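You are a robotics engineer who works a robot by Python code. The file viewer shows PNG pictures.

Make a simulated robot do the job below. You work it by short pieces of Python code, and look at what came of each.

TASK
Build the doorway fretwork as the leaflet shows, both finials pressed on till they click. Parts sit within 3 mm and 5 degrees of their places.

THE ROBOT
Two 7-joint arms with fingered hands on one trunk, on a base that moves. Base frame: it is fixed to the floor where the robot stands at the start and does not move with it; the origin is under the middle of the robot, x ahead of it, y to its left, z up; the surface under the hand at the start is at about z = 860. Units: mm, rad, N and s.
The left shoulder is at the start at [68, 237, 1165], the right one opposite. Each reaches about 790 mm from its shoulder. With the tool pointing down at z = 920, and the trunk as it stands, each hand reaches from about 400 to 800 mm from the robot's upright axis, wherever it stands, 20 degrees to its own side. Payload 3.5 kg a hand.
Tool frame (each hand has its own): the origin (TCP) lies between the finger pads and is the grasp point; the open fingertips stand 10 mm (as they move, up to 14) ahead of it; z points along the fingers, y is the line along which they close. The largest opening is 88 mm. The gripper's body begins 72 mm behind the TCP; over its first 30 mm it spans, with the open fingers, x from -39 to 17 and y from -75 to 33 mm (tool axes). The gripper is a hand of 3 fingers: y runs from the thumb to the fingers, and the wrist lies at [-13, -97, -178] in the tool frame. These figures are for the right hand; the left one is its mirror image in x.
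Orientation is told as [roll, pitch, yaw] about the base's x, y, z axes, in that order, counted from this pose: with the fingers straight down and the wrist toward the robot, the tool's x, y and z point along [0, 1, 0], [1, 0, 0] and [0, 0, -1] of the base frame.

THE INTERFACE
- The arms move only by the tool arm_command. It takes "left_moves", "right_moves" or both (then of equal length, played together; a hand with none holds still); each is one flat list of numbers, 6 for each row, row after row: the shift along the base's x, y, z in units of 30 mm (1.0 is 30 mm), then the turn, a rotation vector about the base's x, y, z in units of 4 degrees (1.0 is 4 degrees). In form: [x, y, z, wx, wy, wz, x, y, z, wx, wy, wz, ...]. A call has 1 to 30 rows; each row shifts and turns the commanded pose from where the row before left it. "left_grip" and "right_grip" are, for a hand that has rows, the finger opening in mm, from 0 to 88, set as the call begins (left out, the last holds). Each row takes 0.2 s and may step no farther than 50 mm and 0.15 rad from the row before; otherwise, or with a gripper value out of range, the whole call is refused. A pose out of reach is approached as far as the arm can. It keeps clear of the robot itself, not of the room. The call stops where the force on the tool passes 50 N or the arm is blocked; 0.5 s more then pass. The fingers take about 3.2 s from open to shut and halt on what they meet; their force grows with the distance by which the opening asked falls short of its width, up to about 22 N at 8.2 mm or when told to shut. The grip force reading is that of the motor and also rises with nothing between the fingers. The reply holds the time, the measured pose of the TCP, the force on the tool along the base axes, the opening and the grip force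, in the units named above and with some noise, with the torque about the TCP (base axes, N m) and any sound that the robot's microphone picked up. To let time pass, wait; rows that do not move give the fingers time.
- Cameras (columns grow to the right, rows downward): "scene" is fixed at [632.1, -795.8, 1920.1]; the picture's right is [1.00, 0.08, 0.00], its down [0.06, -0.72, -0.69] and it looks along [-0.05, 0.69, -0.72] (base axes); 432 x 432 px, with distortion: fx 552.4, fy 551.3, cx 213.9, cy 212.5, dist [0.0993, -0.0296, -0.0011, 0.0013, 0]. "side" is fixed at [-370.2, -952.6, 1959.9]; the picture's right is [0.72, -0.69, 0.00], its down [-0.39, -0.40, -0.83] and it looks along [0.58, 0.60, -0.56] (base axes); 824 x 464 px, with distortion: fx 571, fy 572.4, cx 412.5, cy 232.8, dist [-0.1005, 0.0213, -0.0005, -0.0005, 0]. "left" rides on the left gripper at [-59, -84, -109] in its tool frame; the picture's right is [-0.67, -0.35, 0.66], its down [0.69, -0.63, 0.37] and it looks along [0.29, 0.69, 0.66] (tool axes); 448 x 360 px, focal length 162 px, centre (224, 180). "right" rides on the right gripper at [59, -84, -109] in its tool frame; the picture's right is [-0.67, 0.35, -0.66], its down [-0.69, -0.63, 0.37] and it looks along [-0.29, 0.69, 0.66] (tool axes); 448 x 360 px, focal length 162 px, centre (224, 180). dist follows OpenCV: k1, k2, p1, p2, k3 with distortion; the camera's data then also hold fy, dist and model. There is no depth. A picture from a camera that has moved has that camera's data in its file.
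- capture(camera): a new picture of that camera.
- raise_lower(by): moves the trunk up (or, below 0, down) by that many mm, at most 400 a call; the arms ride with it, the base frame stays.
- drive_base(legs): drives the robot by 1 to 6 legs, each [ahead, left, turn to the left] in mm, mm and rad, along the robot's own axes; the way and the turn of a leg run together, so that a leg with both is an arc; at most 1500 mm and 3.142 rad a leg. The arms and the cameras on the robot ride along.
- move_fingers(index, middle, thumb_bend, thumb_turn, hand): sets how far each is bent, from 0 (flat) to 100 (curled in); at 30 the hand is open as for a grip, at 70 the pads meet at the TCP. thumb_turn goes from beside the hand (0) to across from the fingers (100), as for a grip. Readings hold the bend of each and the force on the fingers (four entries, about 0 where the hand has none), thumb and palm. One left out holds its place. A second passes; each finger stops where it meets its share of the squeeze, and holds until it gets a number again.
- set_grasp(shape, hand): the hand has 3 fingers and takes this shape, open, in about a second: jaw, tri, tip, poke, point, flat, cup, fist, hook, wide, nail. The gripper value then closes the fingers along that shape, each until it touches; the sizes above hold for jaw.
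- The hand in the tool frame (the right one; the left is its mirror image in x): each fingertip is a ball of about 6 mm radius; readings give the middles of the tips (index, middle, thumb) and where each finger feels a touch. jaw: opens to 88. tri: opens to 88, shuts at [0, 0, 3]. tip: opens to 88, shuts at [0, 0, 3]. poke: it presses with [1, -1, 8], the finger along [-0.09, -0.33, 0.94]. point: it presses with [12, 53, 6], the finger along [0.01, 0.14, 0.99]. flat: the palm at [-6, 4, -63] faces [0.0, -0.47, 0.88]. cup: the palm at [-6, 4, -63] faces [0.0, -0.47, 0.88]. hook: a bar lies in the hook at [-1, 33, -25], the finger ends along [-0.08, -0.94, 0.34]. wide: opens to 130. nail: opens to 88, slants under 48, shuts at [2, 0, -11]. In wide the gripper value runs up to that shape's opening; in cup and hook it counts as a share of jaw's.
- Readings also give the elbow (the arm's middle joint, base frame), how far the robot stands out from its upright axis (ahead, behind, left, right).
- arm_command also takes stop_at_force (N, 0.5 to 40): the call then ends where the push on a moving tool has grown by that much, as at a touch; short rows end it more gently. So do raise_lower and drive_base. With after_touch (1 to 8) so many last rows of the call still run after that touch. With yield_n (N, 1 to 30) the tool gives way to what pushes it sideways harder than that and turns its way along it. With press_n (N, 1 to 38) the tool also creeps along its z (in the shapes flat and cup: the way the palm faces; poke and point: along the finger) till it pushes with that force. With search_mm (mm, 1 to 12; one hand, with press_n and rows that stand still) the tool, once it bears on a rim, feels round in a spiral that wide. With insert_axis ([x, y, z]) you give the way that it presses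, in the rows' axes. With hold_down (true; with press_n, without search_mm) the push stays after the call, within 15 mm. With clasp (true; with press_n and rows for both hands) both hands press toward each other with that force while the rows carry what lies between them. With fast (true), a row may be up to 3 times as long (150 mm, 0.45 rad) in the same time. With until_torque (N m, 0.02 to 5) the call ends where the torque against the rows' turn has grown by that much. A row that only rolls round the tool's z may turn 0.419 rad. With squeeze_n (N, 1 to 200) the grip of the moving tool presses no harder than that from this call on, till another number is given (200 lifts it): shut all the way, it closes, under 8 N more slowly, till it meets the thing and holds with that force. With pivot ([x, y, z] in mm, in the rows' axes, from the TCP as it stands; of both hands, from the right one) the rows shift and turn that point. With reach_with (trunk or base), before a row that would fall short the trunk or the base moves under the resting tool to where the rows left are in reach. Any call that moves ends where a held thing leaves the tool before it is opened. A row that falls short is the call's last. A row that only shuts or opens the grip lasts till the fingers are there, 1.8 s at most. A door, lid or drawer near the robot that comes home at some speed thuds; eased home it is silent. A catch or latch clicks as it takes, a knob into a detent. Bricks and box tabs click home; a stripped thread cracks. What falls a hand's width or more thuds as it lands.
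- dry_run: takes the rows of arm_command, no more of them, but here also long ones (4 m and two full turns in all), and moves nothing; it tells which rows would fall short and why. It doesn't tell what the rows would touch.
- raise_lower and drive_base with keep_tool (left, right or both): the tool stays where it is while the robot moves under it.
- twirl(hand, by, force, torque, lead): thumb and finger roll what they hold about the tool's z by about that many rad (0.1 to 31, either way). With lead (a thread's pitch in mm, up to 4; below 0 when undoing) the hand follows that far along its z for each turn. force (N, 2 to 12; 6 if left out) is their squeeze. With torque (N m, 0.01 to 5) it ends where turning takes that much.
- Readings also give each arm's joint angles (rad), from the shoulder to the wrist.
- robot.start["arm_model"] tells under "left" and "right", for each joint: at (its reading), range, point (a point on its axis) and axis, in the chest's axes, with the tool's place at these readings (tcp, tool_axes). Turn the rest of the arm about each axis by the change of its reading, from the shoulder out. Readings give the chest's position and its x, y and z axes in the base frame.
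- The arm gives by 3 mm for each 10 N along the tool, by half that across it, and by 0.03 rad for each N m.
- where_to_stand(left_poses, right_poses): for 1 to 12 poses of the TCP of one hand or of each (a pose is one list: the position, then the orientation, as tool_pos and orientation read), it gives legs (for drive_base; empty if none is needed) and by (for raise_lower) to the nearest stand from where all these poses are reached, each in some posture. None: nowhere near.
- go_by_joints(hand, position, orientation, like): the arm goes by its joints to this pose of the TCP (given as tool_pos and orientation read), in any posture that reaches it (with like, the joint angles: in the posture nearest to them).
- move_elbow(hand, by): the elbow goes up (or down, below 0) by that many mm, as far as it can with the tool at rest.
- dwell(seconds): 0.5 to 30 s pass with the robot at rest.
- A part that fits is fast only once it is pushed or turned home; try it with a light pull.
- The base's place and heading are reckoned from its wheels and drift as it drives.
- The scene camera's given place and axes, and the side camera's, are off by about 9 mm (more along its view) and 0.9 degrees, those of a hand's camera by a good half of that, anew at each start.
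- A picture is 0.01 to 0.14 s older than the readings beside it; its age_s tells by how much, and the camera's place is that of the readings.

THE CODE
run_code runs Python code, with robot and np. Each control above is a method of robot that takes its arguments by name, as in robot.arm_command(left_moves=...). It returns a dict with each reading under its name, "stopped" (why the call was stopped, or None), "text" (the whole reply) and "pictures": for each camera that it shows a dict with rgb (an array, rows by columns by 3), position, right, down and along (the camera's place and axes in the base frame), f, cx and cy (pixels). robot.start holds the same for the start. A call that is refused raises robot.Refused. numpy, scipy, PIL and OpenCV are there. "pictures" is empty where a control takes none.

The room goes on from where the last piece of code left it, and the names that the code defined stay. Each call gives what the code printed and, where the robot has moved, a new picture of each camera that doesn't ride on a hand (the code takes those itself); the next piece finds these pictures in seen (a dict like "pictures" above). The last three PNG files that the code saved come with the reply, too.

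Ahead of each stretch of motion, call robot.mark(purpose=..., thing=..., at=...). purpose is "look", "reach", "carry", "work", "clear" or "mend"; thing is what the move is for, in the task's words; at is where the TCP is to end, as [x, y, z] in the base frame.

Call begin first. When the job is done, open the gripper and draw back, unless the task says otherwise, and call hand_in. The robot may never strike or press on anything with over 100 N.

Request:
begin()

```text
The code runs in /workdir/runs/start0.
time_s: 0.0
left_tool_pos: [471.9, 249.9, 1140.1]
left_orientation: [-0.002, 0.002, -0.002]
left_contact_force: [0.3, 0.6, 0.9]
left_wrist_torque: [-0.02, -0.01, 0.01]
left_opening: 87.6
left_grasp_force: 0.1
left_shape: jaw
left_bend: [30.0, 30.0, 30.0, 97.0]
left_finger forces: [0.0, 0.0, 0.0, 0.0, 0.0, 0.0]
left_fingertips: [[-5.0, 49.8, 1.7], [8.9, 49.8, 2.1], [-0.6, -49.7, 0.2]]
left_joint angles: [1.229, 1.281, -0.445, 2.103, 2.035, -2.152, 1.717]
left_elbow: [250.4, 480.5, 1182.0]
right_tool_pos: [557.0, -157.1, 1117.7]
right_orientation: [-0.002, 0.001, 0.0]
right_contact_force: [-0.5, 0.3, 0.5]
right_wrist_torque: [-0.03, 0.05, 0.01]
right_opening: 87.7
right_grasp_force: 0.0
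right_shape: jaw
right_bend: [30.0, 30.0, 30.0, 97.0]
right_finger forces: [0.0, 0.1, 0.1, 0.0, 0.0, 0.0]
right_fingertips: [[5.3, 49.1, 2.3], [-8.9, 50.2, 2.8], [0.5, -49.4, 1.8]]
right_joint angles: [1.33, -0.258, 0.524, 1.791, 0.707, -2.845, 0.972]
right_elbow: [316.8, -107.1, 1053.8]
trunk travel left (down, up): [-235.0, 219.0]
robot x, y, heading: [-0.3, 2.8, -0.002]
stands out: [620.0, 230.0, 554.0, 318.0]
chest position: [12.0, 0.3, 1158.3]
chest axes: [[0.9914, -0.0002, -0.1311], [0.0, 1.0, -0.0012], [0.1311, 0.0012, 0.9914]]
at 0 s; pictures: scene, side
```

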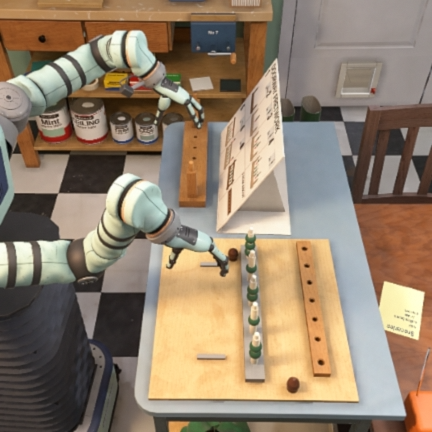

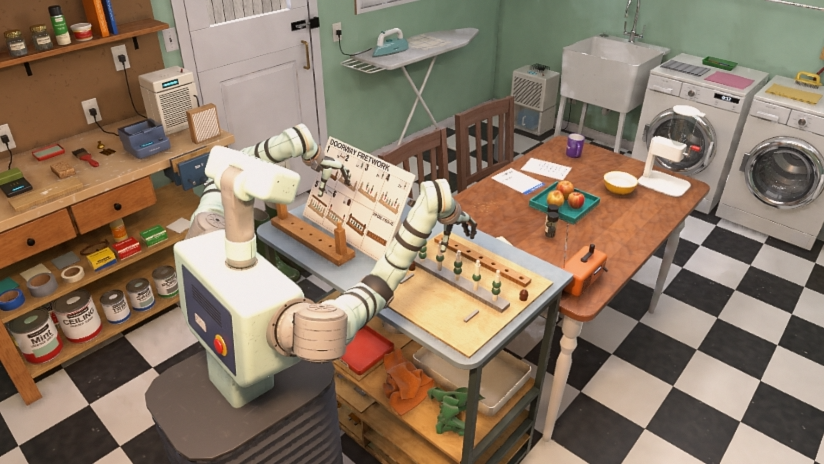

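```python
from PIL import Image
import cv2, json
print(robot.start.keys())
P={}
for c in ['scene','side','left','right']:
    r=robot.capture(camera=c)
    p=r['pictures'][c]; P[c]=p
    print(c,{k:v for k,v in p.items() if k!='rgb'})
def save(img,name,s=3,crop=None):
    if crop: img=img[crop[1]:crop[3],crop[0]:crop[2]]
    Image.fromarray(cv2.resize(np.ascontiguousarray(img),None,fx=s,fy=s,interpolation=cv2.INTER_CUBIC)).save(name)
save(P['left']['rgb'],'left.png');save(P['right']['rgb'],'right.png');save(P['scene']['rgb'],'scene.png')
print(robot.start['arm_model'])
```

```text
dict_keys(['stopped', 'text', 'time_s', 'left_tool_pos', 'left_orientation', 'left_contact_force', 'left_wrist_torque', 'left_opening', 'left_grasp_force', 'left_shape', 'left_bend', 'left_finger forces', 'left_fingertips', 'left_joint angles', 'left_elbow', 'right_tool_pos', 'right_orientation', 'right_contact_force', 'right_wrist_torque', 'right_opening', 'right_grasp_force', 'right_shape', 'right_bend', 'right_finger forces', 'right_fingertips', 'right_joint angles', 'right_elbow', 'trunk travel left (down, up)', 'robot x, y, heading', 'stands out', 'chest position', 'chest axes', 'pictures', 'arm_model'])
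scene {'position': array([ 632.1, -795.8, 1920.1]), 'right': array([0.9971, 0.0763, 0.    ]), 'down': array([ 0.055 , -0.7186, -0.6932]), 'along': array([-0.0529,  0.6912, -0.7207]), 'f': 552.4, 'cx': 213.9, 'cy': 212.5, 'fy': 551.3, 'dist': array([ 0.0993, -0.0296, -0.0011,  0.0013,  0.    ]), 'model': 'radial', 'age_s': 0.087}
side {'position': array([-370.2, -952.6, 1959.9]), 'right': array([ 0.7203, -0.6936,  0.    ]), 'down': array([-0.3852, -0.4   , -0.8316]), 'along': array([ 0.5768,  0.599 , -0.5554]), 'f': 571.0, 'cx': 412.5, 'cy': 232.8, 'fy': 572.4, 'dist': array([-0.1005,  0.0213, -0.0005, -0.0005,  0.    ]), 'model': 'radial', 'age_s': 0.088}
left {'position': array([ 389.2,  191.5, 1249.1]), 'right': array([-0.3496, -0.6696, -0.6552]), 'down': array([-0.6281,  0.6865, -0.3664]), 'along': array([ 0.6952,  0.2834, -0.6606]), 'f': 161.9, 'cx': 224.0, 'cy': 180.0, 'age_s': 0.091}
right {'position': array([ 472.8,  -98.6, 1226.3]), 'right': array([ 0.3488, -0.6692,  0.6562]), 'down': array([-0.6302, -0.6857, -0.3643]), 'along': array([ 0.6937, -0.2865, -0.6609]), 'f': 161.9, 'cx': 224.0, 'cy': 180.0, 'age_s': 0.076}
{'left': {'at': [1.22784, 1.2816, -0.44454, 2.10347, 2.03593, -2.15147, 1.71705], 'range': [[-1.15192, 2.96706], [-0.40143, 2.56563], [-2.56563, 2.56563], [0.03491, 2.51327], [-2.86234, 2.86234], [-2.86234, 2.86234], [-3.00197, 3.00197]], 'point': [[36.0, 171.6, 1.0], [54.7, 235.1, 13.8], [102.0, 311.8, 20.1], [230.7, 478.0, 53.0], [279.0, 418.2, 110.2], [334.3, 259.8, 208.6], [372.9, 259.9, 169.4]], 'axis': [[0.0011, -0.955, -0.2967], [0.3333, -0.2793, 0.9005], [-0.523, -0.8495, -0.0699], [0.5649, -0.2841, -0.7747], [-0.2842, 0.8144, -0.5059], [-0.9611, 0.1261, -0.2458], [-0.7025, -0.0011, 0.7117]], 'slides': [False, False, False, False, False, False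, False], 'tcp': [453.9, 247.4, 45.2], 'tool_axes': [[-0.0004, 1.0, 0.0012], [0.9912, 0.0002, 0.1328], [0.1328, 0.0012, -0.9911]]}, 'right': {'at': [1.32942, -0.25883, 0.52342, 1.78984, 0.70633, -2.84401, 0.97197], 'range': [[-1.15192, 2.96706], [-0.40143, 2.56563], [-2.56563, 2.56563], [0.03491, 2.51327], [-2.86234, 2.86234], [-2.86234, 2.86234], [-3.00197, 3.00197]], 'point': [[36.1, -174.4, 0.6], [55.4, -237.3, 15.1], [129.9, -196.9, -16.3], [316.9, -107.7, -64.3], [367.9, -120.9, 15.9], [420.7, -173.1, 195.5], [459.3, -173.1, 156.4]], 'axis': [[-0.0008, -0.9557, 0.2944], [-0.236, -0.2859, -0.9288], [0.8243, 0.4472, -0.3471], [0.3277, -0.877, -0.3515], [0.2714, -0.269, 0.9241], [0.8602, -0.4885, 0.1464], [0.7029, 0.0007, -0.7113]], 'slides': [False, False, False, False, False, False, False], 'tcp': [540.4, -160.3, 32.2], 'tool_axes': [[0.0002, 1.0, 0.0011], [0.9911, -0.0004, 0.1333], [0.1333, 0.0011, -0.9911]]}}
at 0 s; pictures: left.png, right.png, scene.png
```

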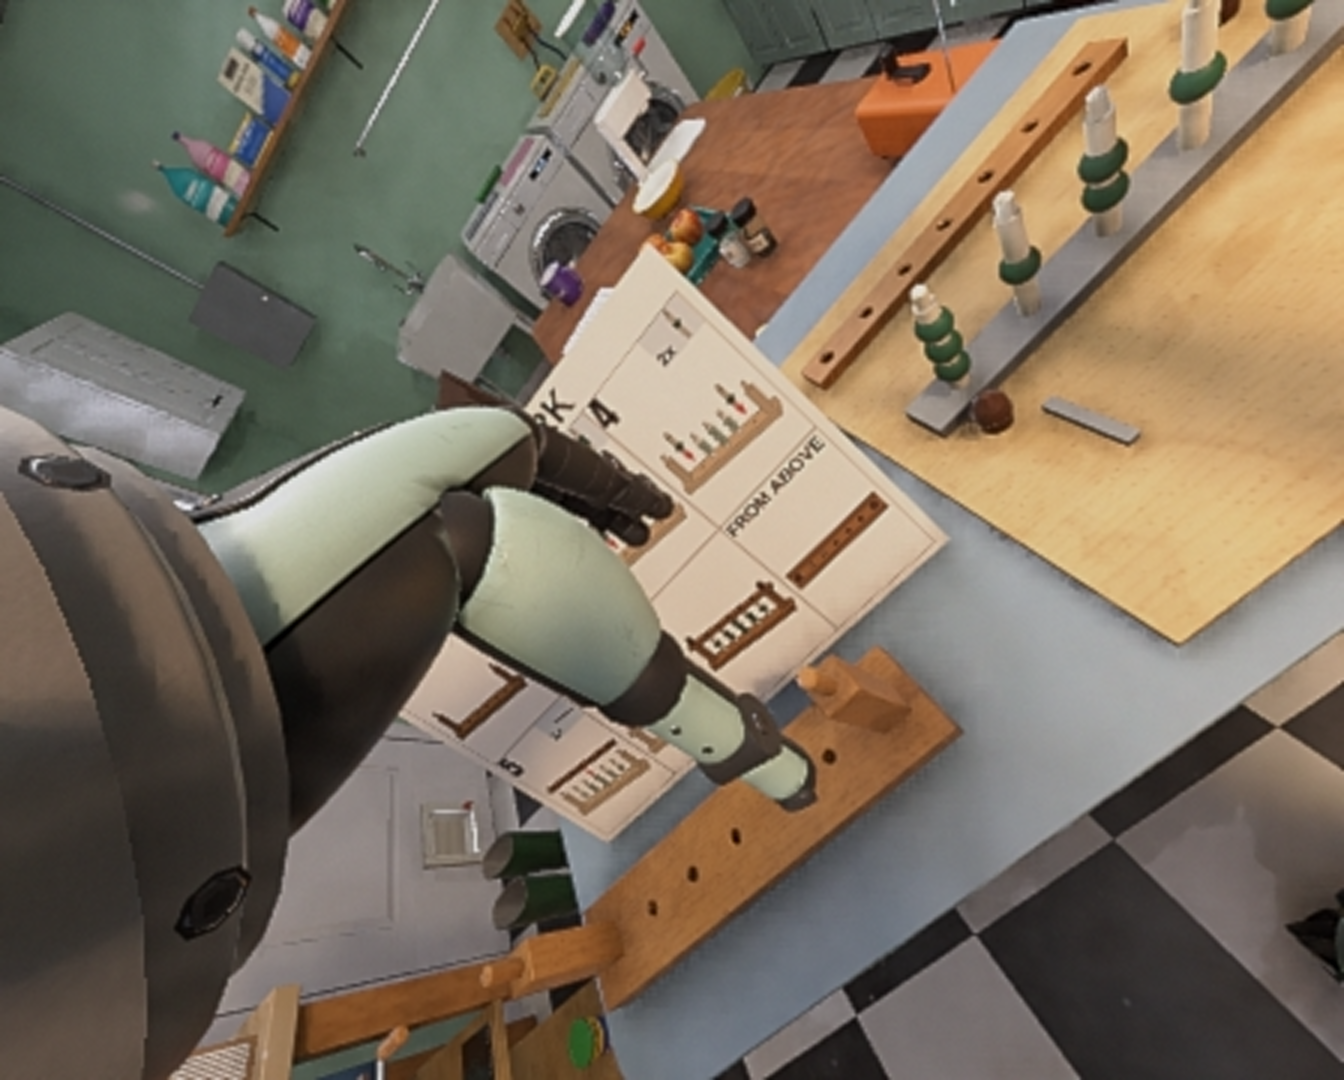

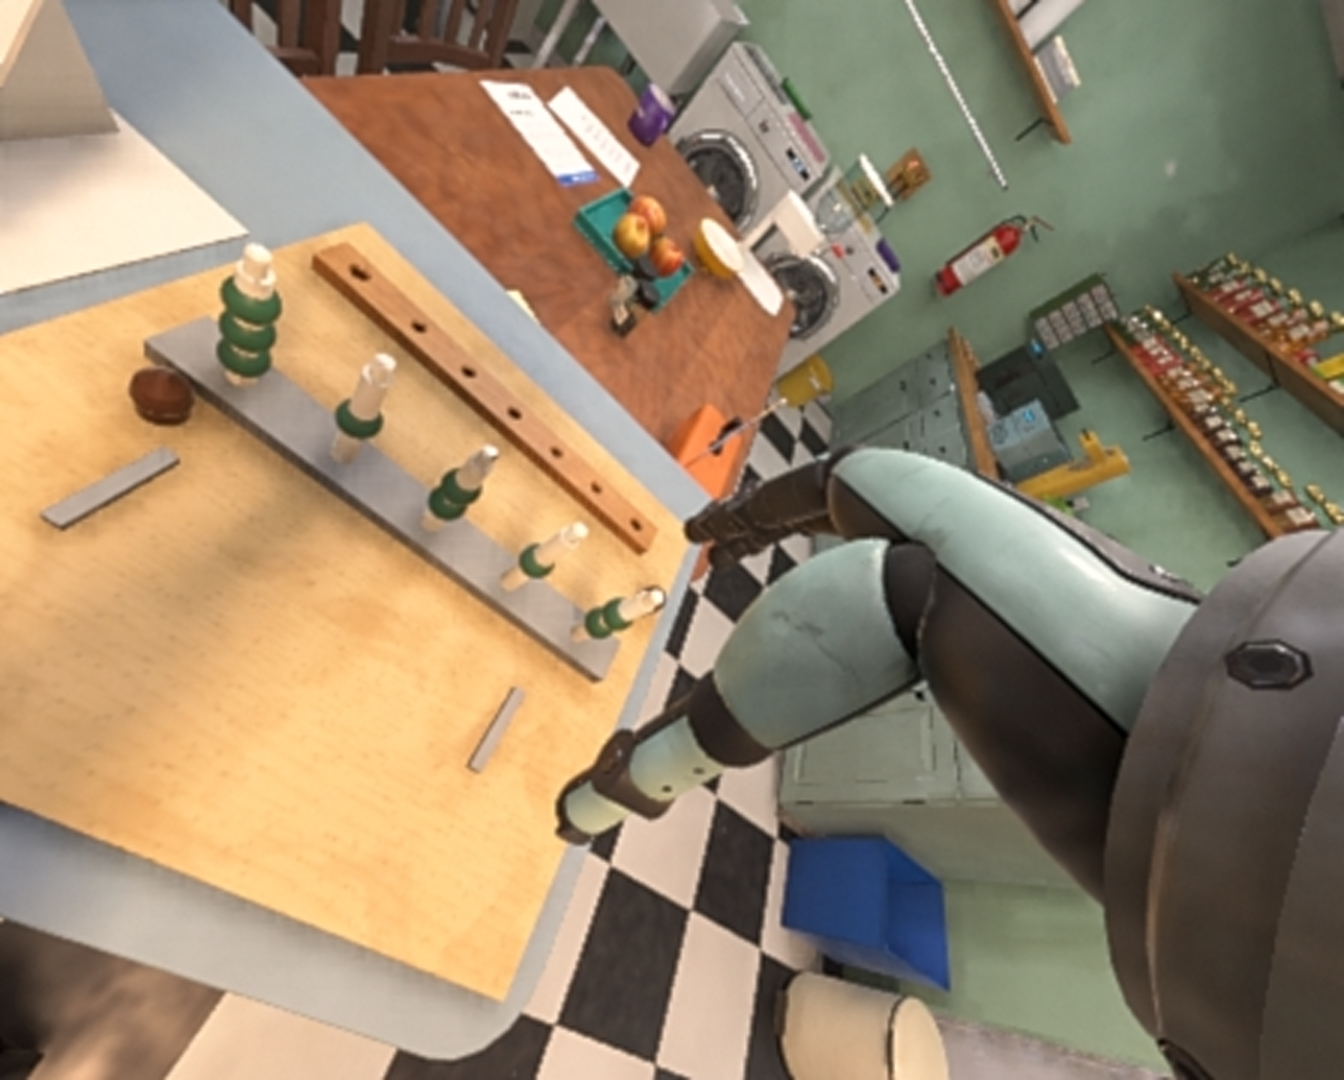

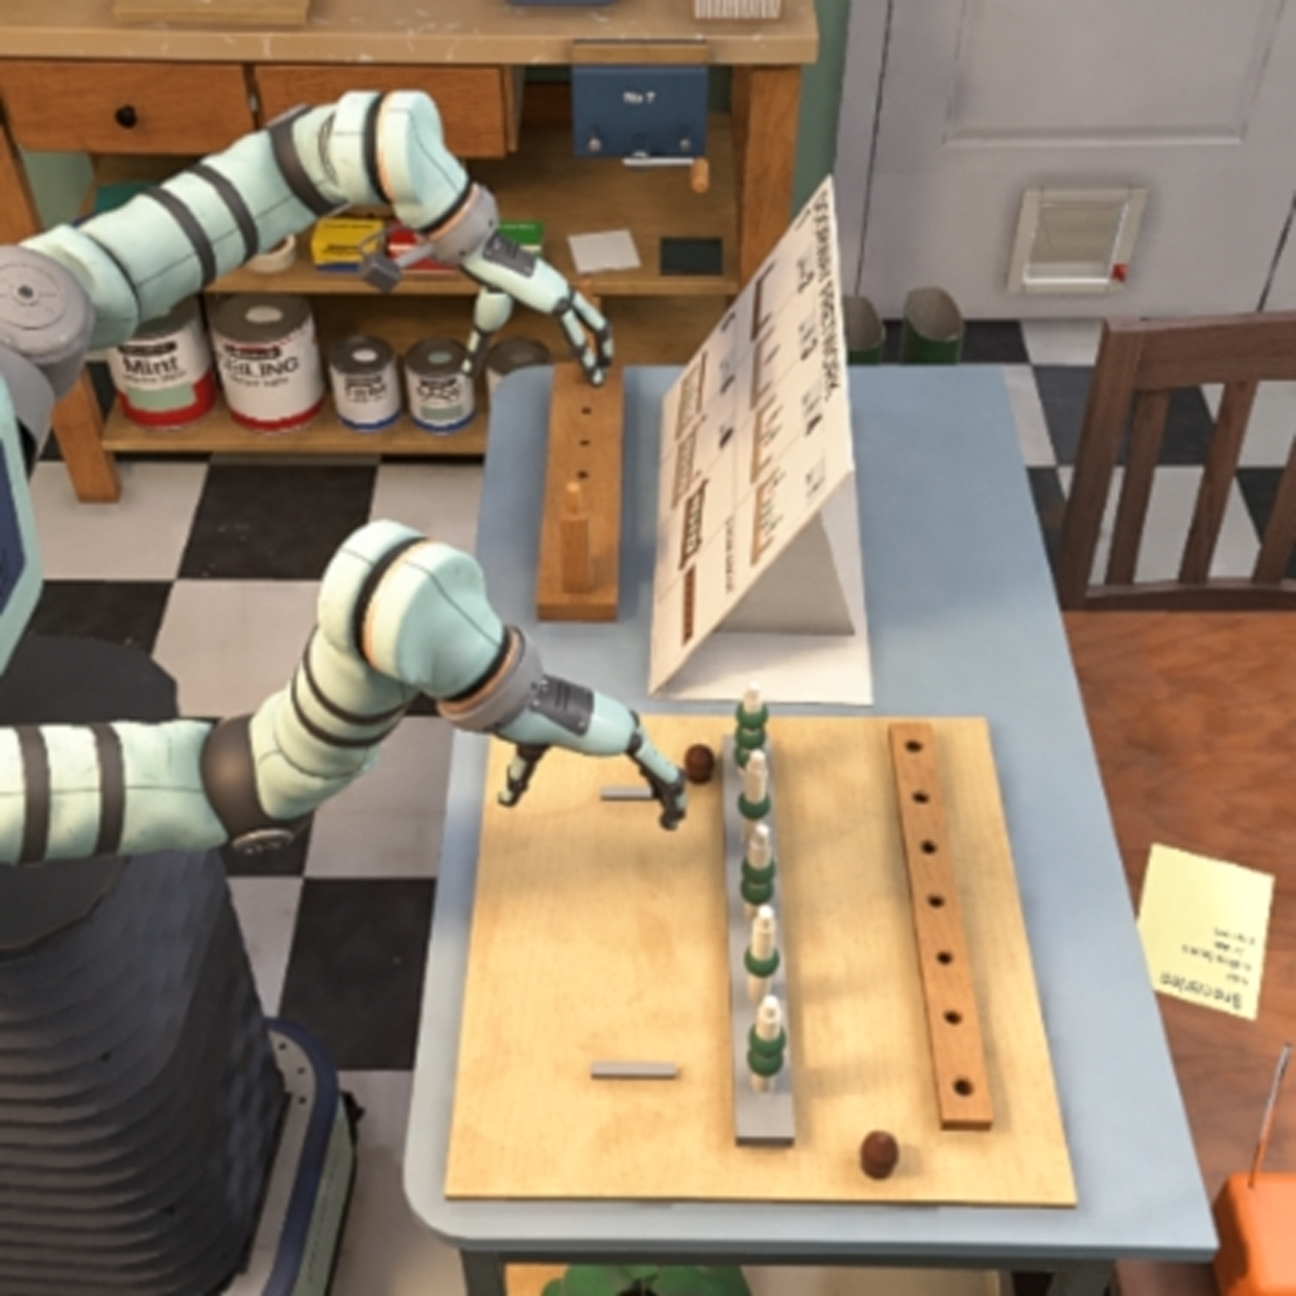

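```python
def avg(c,n=8):
    ps=[robot.capture(camera=c)['pictures'][c] for i in range(n)]
    p=dict(ps[-1]); p['rgb']=np.mean([q['rgb'].astype(float) for q in ps],0).round().astype(np.uint8)
    for k in ['position','right','down','along']: p[k]=np.mean([q[k] for q in ps],0)
    return p
P0={c:avg(c) for c in ['scene','side','left','right']}
save(P0['side']['rgb'],'a.png',8,(260,125,430,275))
save(P0['side']['rgb'],'b.png',7,(380,220,570,370))
save(P0['left']['rgb'],'c.png',6,(120,70,330,300))
print(robot.capture(camera='left')['text'])
```

```text
taken
at 0 s; pictures: a.png, b.png, c.png
```

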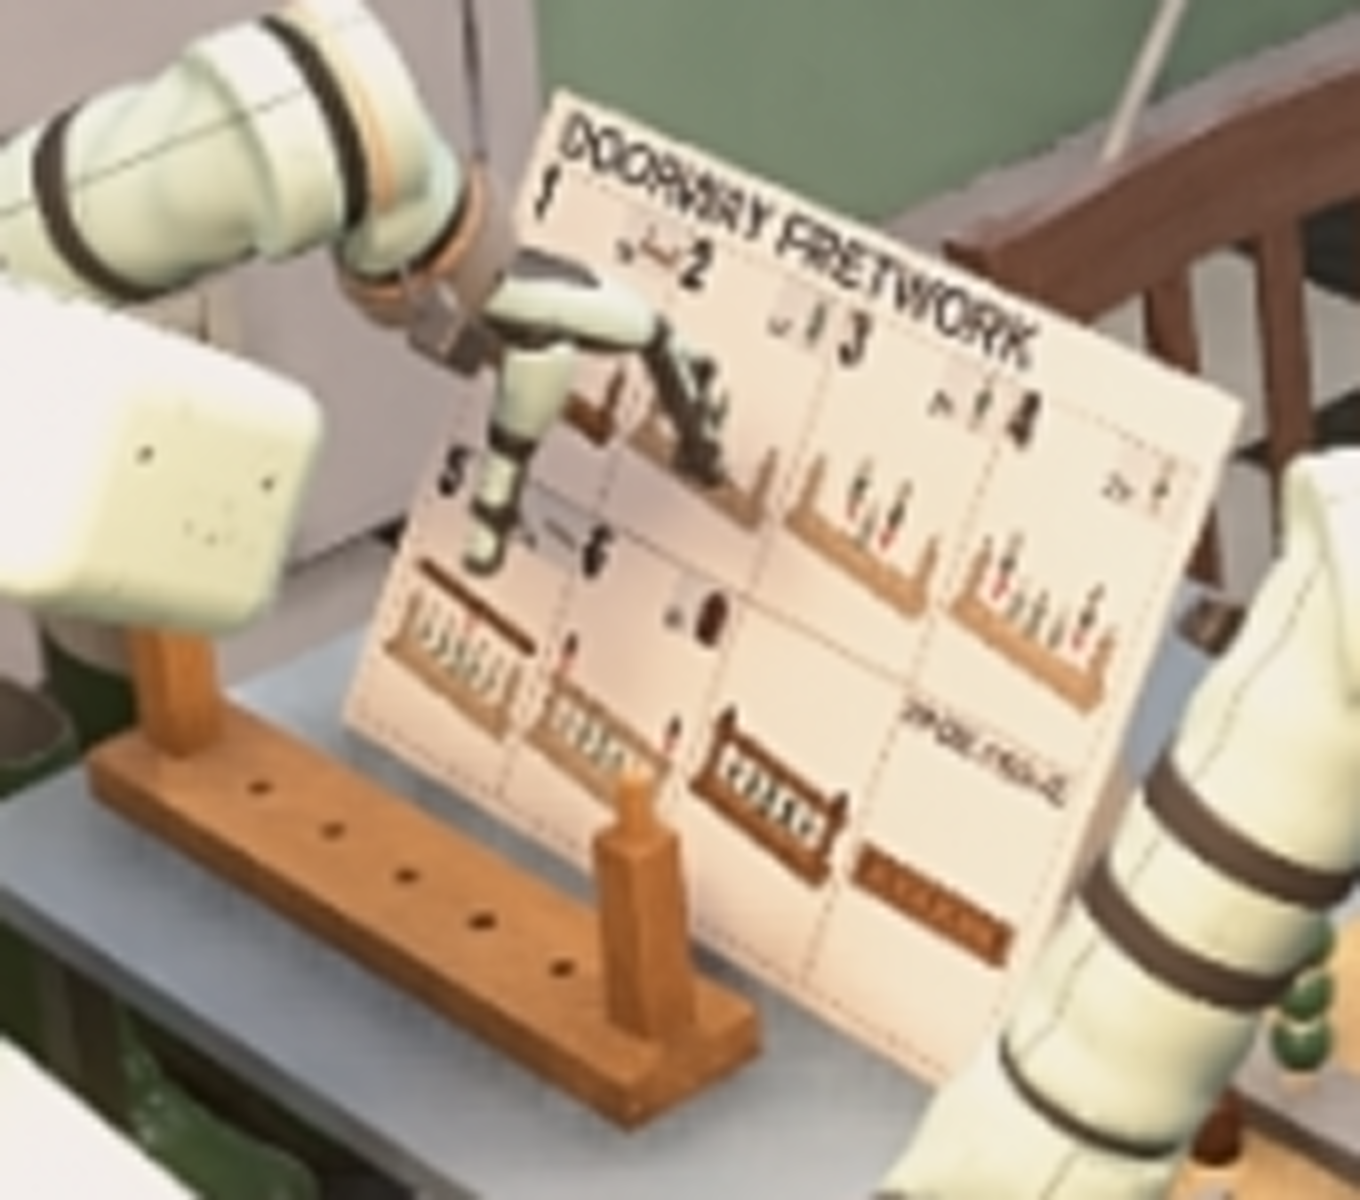

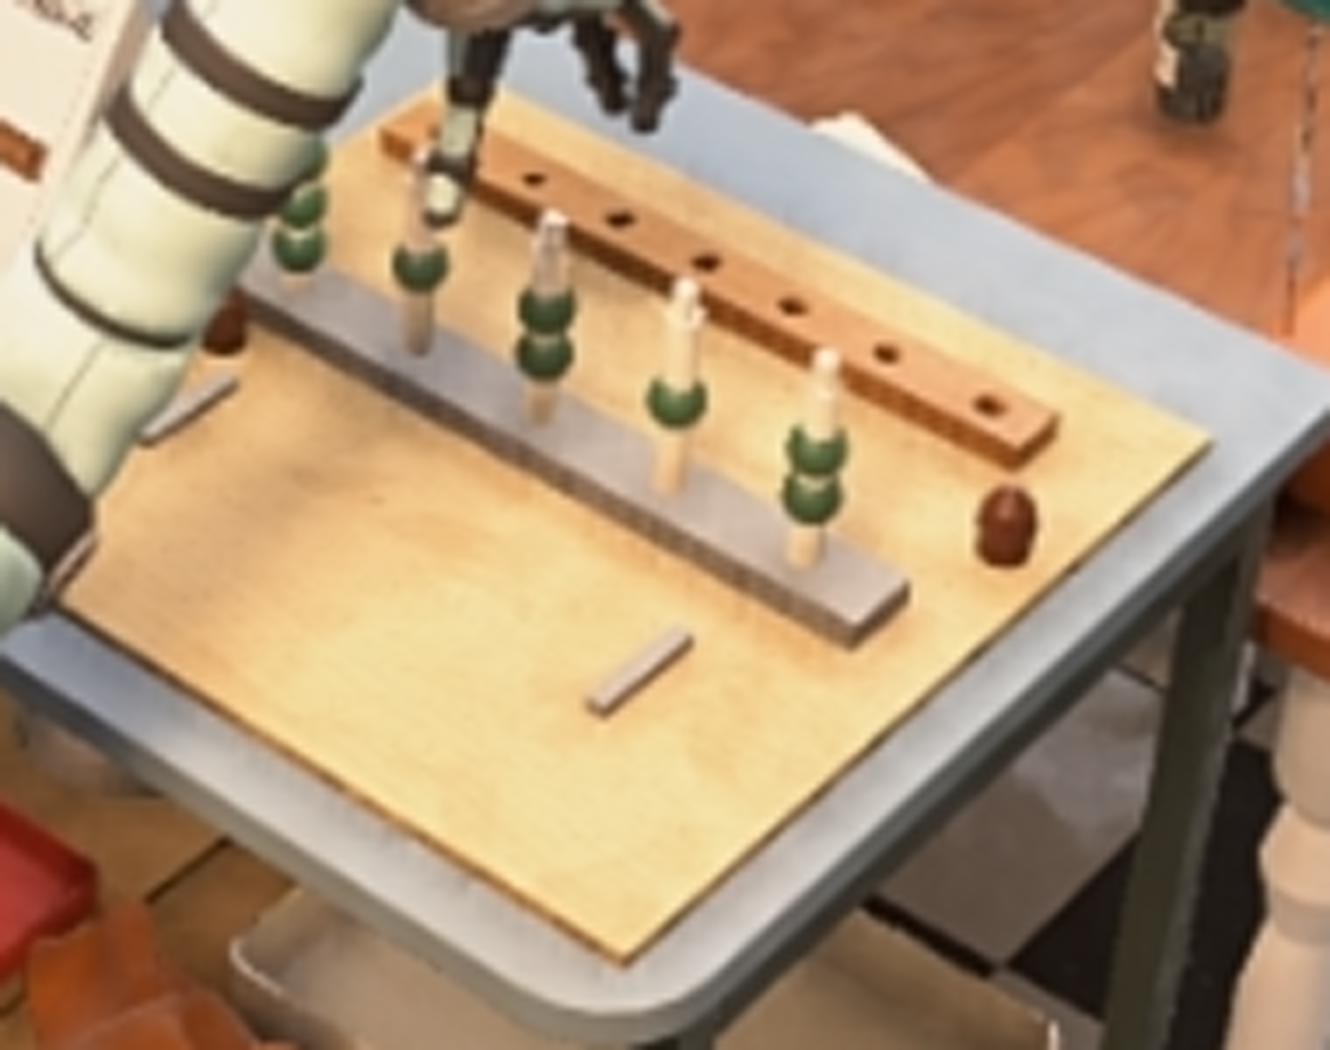

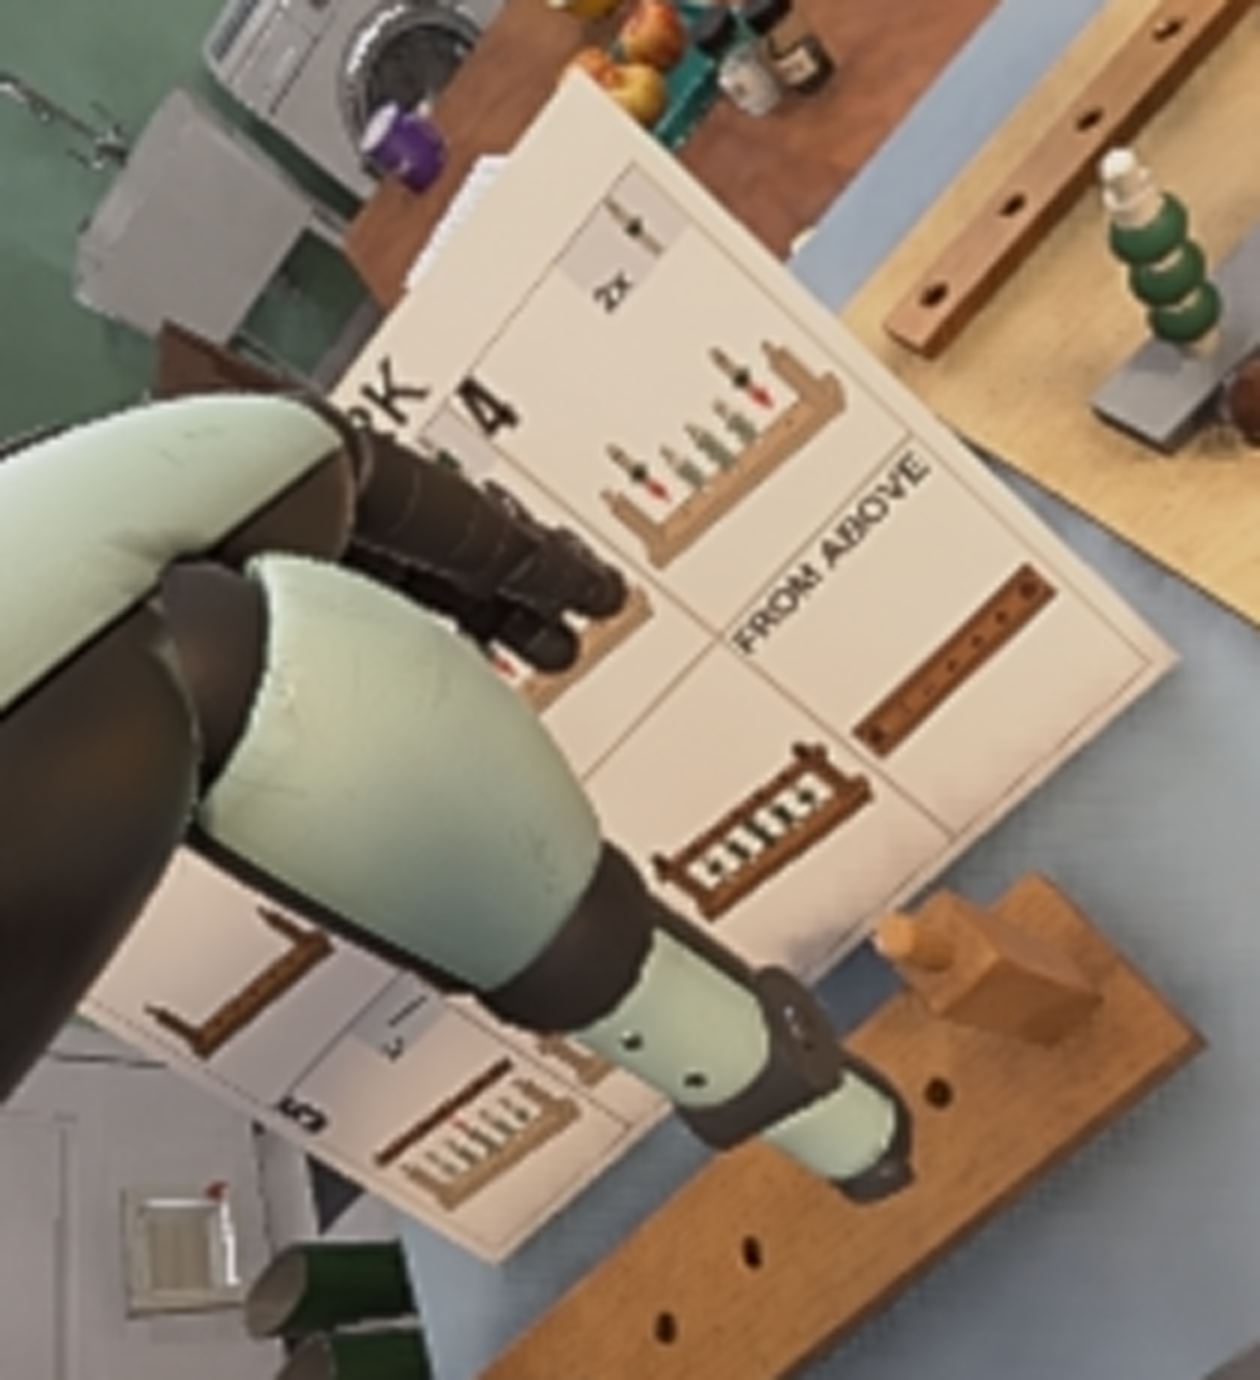

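```python
from scipy.spatial.transform import Rotation as Rot
from scipy.optimize import least_squares
R0=np.array([[0,1,0],[1,0,0],[0,0,-1.]]).T
def oriR(o): return Rot.from_euler('xyz',o).as_matrix()@R0
def Rori(R): return Rot.from_matrix(R@R0.T).as_euler('xyz')
CAL={c:np.zeros(6) for c in ['scene','side','left','right']}
def campose(p,c,cal=None):
    cal=CAL[c] if cal is None else cal
    R=np.array([p['right'],p['down'],p['along']]).T
    u,_,vt=np.linalg.svd(R);R=u@vt
    return np.array(p['position'])+R@cal[:3], R@Rot.from_rotvec(cal[3:6]).as_matrix()
def proj(p,c,X,cal=None):
    t,R=campose(p,c,cal)
    q=(np.atleast_2d(X)-t)@R
    x=q[:,0]/q[:,2];y=q[:,1]/q[:,2]
    if 'dist' in p:
        k1,k2,p1,p2,k3=p['dist'];r2=x*x+y*y;k=1+k1*r2+k2*r2**2+k3*r2**3
        x,y=x*k+2*p1*x*y+p2*(r2+2*x*x),y*k+p1*(r2+2*y*y)+2*p2*x*y
    o=np.stack([p['f']*x+p['cx'],p.get('fy',p['f'])*y+p['cy']],1)
    return o[0] if np.ndim(X)==1 else o
def ray(p,c,uv):
    t,R=campose(p,c)
    K=np.array([[p['f'],0,p['cx']],[0,p.get('fy',p['f']),p['cy']],[0,0,1]])
    xy=cv2.undistortPoints(np.array([[uv]],float),K,np.array(p.get('dist',np.zeros(5))))[0,0]
    d=R@np.array([xy[0],xy[1],1]);return t,d/np.linalg.norm(d)
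def atz(p,c,uv,z):
    t,d=ray(p,c,uv);return t+d*(z-t[2])/d[2]
def dark(p,uv,r=4):
    g=p['rgb'][...,0].astype(float)
    u,v=uv
    for it in range(3):
        x0=int(u-r-2);y0=int(v-r-2);n=int(2*r+6)
        x0=max(x0,0);y0=max(y0,0)
        w=g[y0:y0+n,x0:x0+n];yy,xx=np.mgrid[y0:y0+w.shape[0],x0:x0+w.shape[1]]+.5
        d=np.hypot(xx-u,yy-v);bg=np.median(w[(d>r-1)&(d<r+1)]);mn=w[d<r].min()
        W=np.clip((bg-w)/(bg-mn)-.3,0,.4)*(d<r)
        u=(W*xx).sum()/W.sum();v=(W*yy).sum()/W.sum()
    return np.array([u,v])
def zoom(p,name,crop,s=8,pts=None,step=10,gamma=1):
    x0,y0,x1,y1=crop
    im=p['rgb'][y0:y1,x0:x1]
    if gamma!=1: im=(255*(im/255.)**gamma).astype(np.uint8)
    im=cv2.resize(np.ascontiguousarray(im),None,fx=s,fy=s,interpolation=cv2.INTER_CUBIC)
    for x in range((x0//step+1)*step,x1,step):
        cv2.line(im,((x-x0)*s,0),((x-x0)*s,8),(255,0,0),1);cv2.putText(im,str(x),((x-x0)*s-12,20),0,.4,(255,0,0),1)
    for y in range((y0//step+1)*step,y1,step):
        cv2.line(im,(0,(y-y0)*s),(8,(y-y0)*s),(255,0,0),1);cv2.putText(im,str(y),(10,(y-y0)*s+4),0,.4,(255,0,0),1)
    if pts is not None:
        for u,v in pts:
            if abs(u)<5000 and abs(v)<5000: cv2.circle(im,(int((u-x0)*s),int((v-y0)*s)),1 if len(pts)>60 else 2,(0,255,255),-1)
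    if name: Image.fromarray(im).save(name)
    return im
V={c+'0':(c,P0[c]) for c in P0}
OBS={}
def add(v,d,s=1,off=(0,0),ref=0,sig=None):
    for k,uv in d.items():
        uv=np.array(uv)/s+off
        if ref: uv=dark(V[v][1],uv,ref)
        OBS[(v,k)]=(uv,sig or (0.25 if ref else 0.5))
add('left0',dict(h5=(829,757),h3=(736,836),h2=(693,874),h1=(653,908),r1=(826,358),r2=(866,313),r3=(905,270),r4=(944,224),r5=(986,177),r6=(1030,127),r7=(1082,68)),3,ref=3.6)
add('right0',dict(r1=(359,272),r2=(419,327),r3=(468,372),r4=(514,413),r5=(556,452),r6=(596,488),r7=(636,525)),3,ref=3.8)
add('scene0',dict(r1=(913,746),r2=(921,797),r3=(928,847),r4=(936,901),r5=(944,958),r6=(953,1017),r7=(962,1087),h1=(586,410),h2=(585,442),h3=(583,475)),3,ref=4)
add('side0',dict(h1=(260,788),h2=(332,831),h3=(405,876),h4=(482,921),h5=(561,968)),8,(260,125),ref=3)
add('side0',dict(r2=(533,179),r3=(620,218),r4=(705,262),r5=(793,306),r6=(887,353),r7=(990,405)),7,(380,220),ref=3)
zoom(P0['right'],'a.png',(0,60,130,190),10)
zoom(P0['right'],'b.png',(120,135,250,270),10)
zoom(P0['left'],'c.png',(260,0,448,160),7)
```

```text
at 0 s; pictures: a.png, b.png, c.png
```

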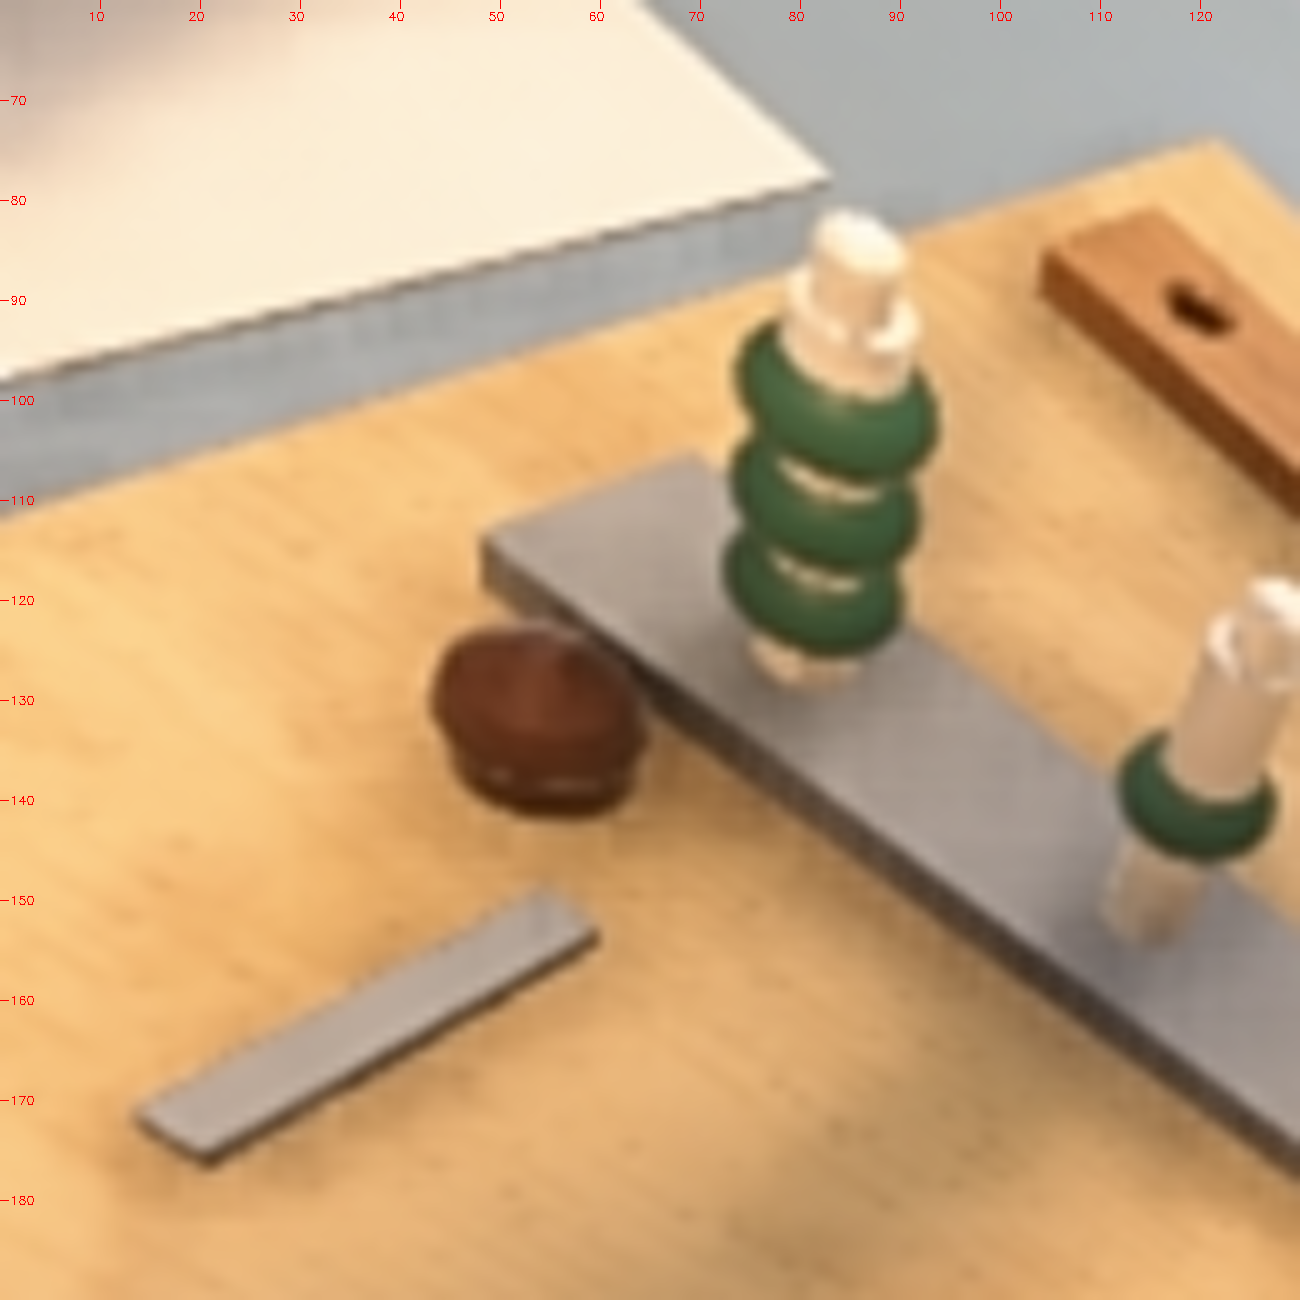

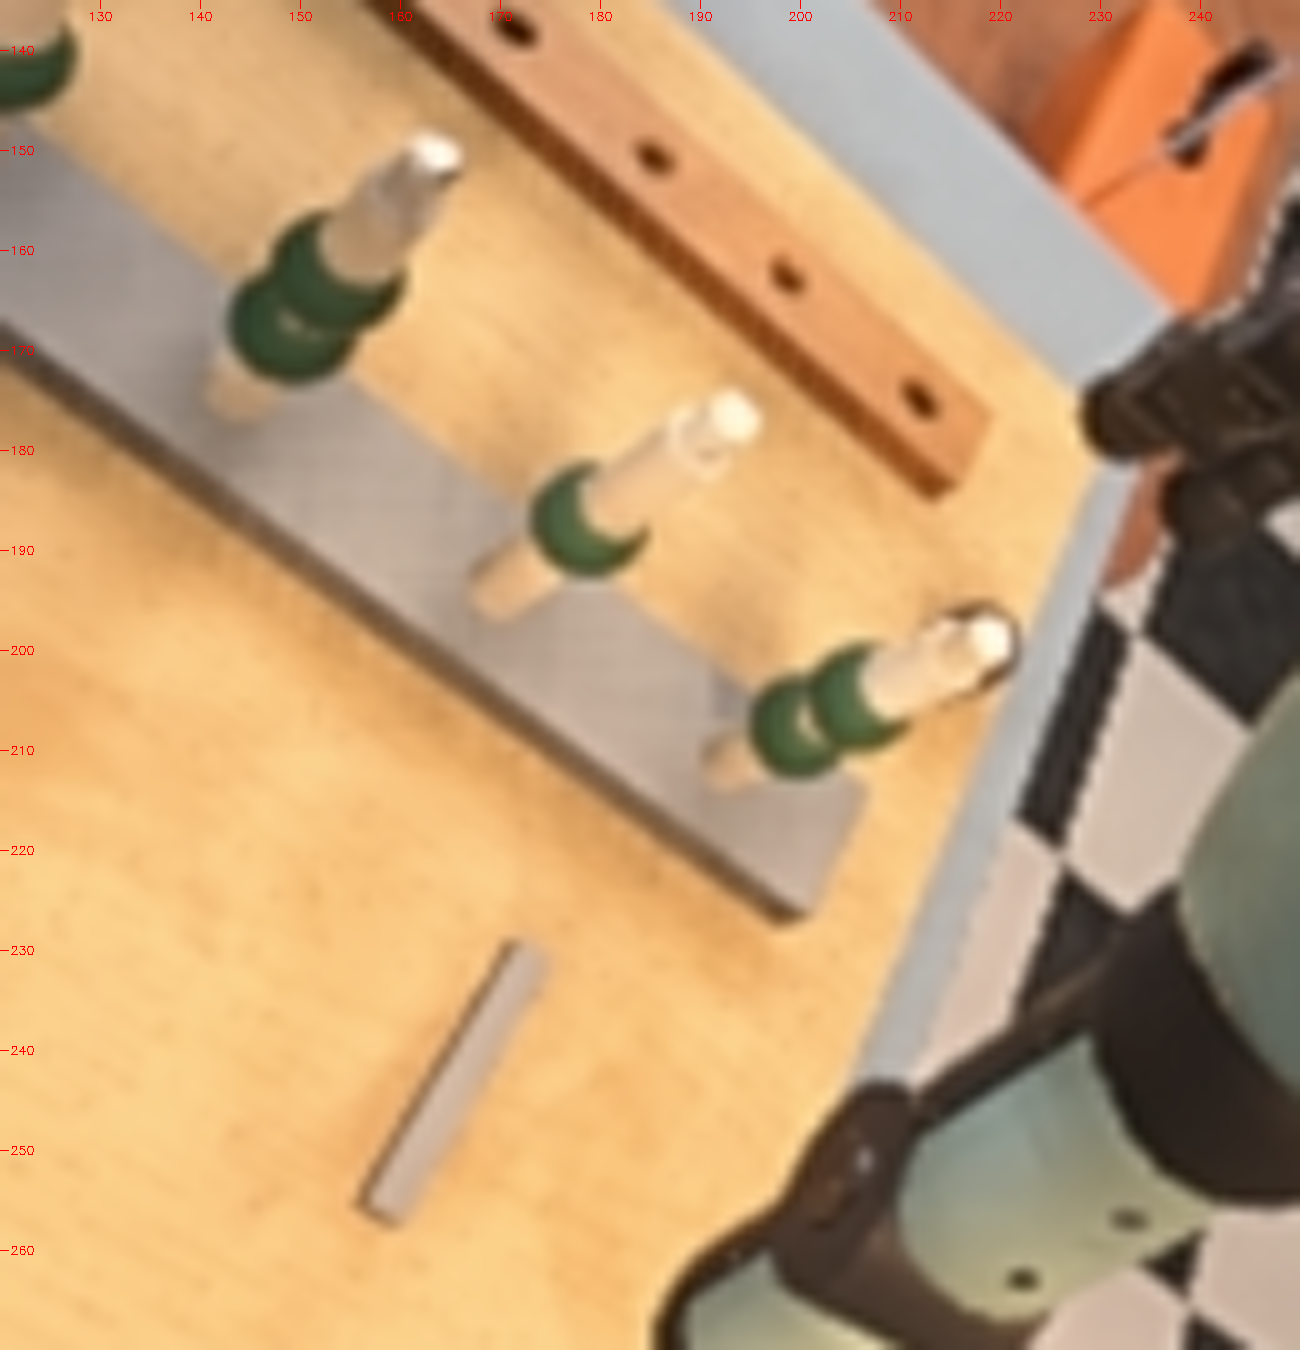

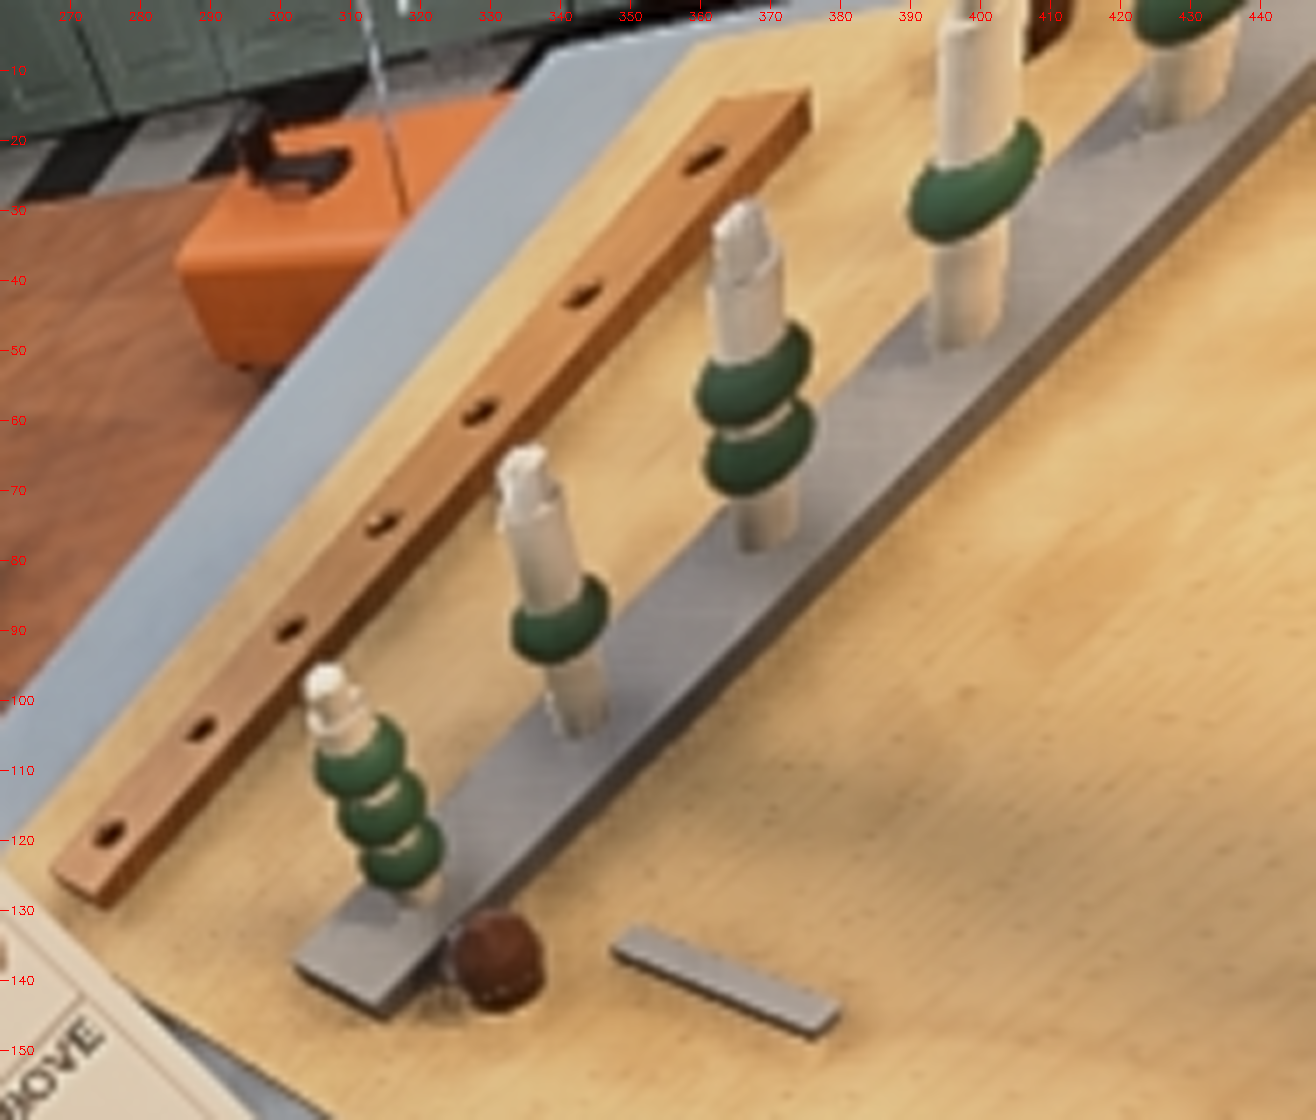

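```python
zoom(P0['scene'],'a.png',(140,220,370,410),6)
zoom(P0['scene'],'b.png',(160,50,300,240),7)
zoom(P0['left'],'c.png',(150,190,410,360),6)
```

```text
at 0 s; pictures: a.png, b.png, c.png
```

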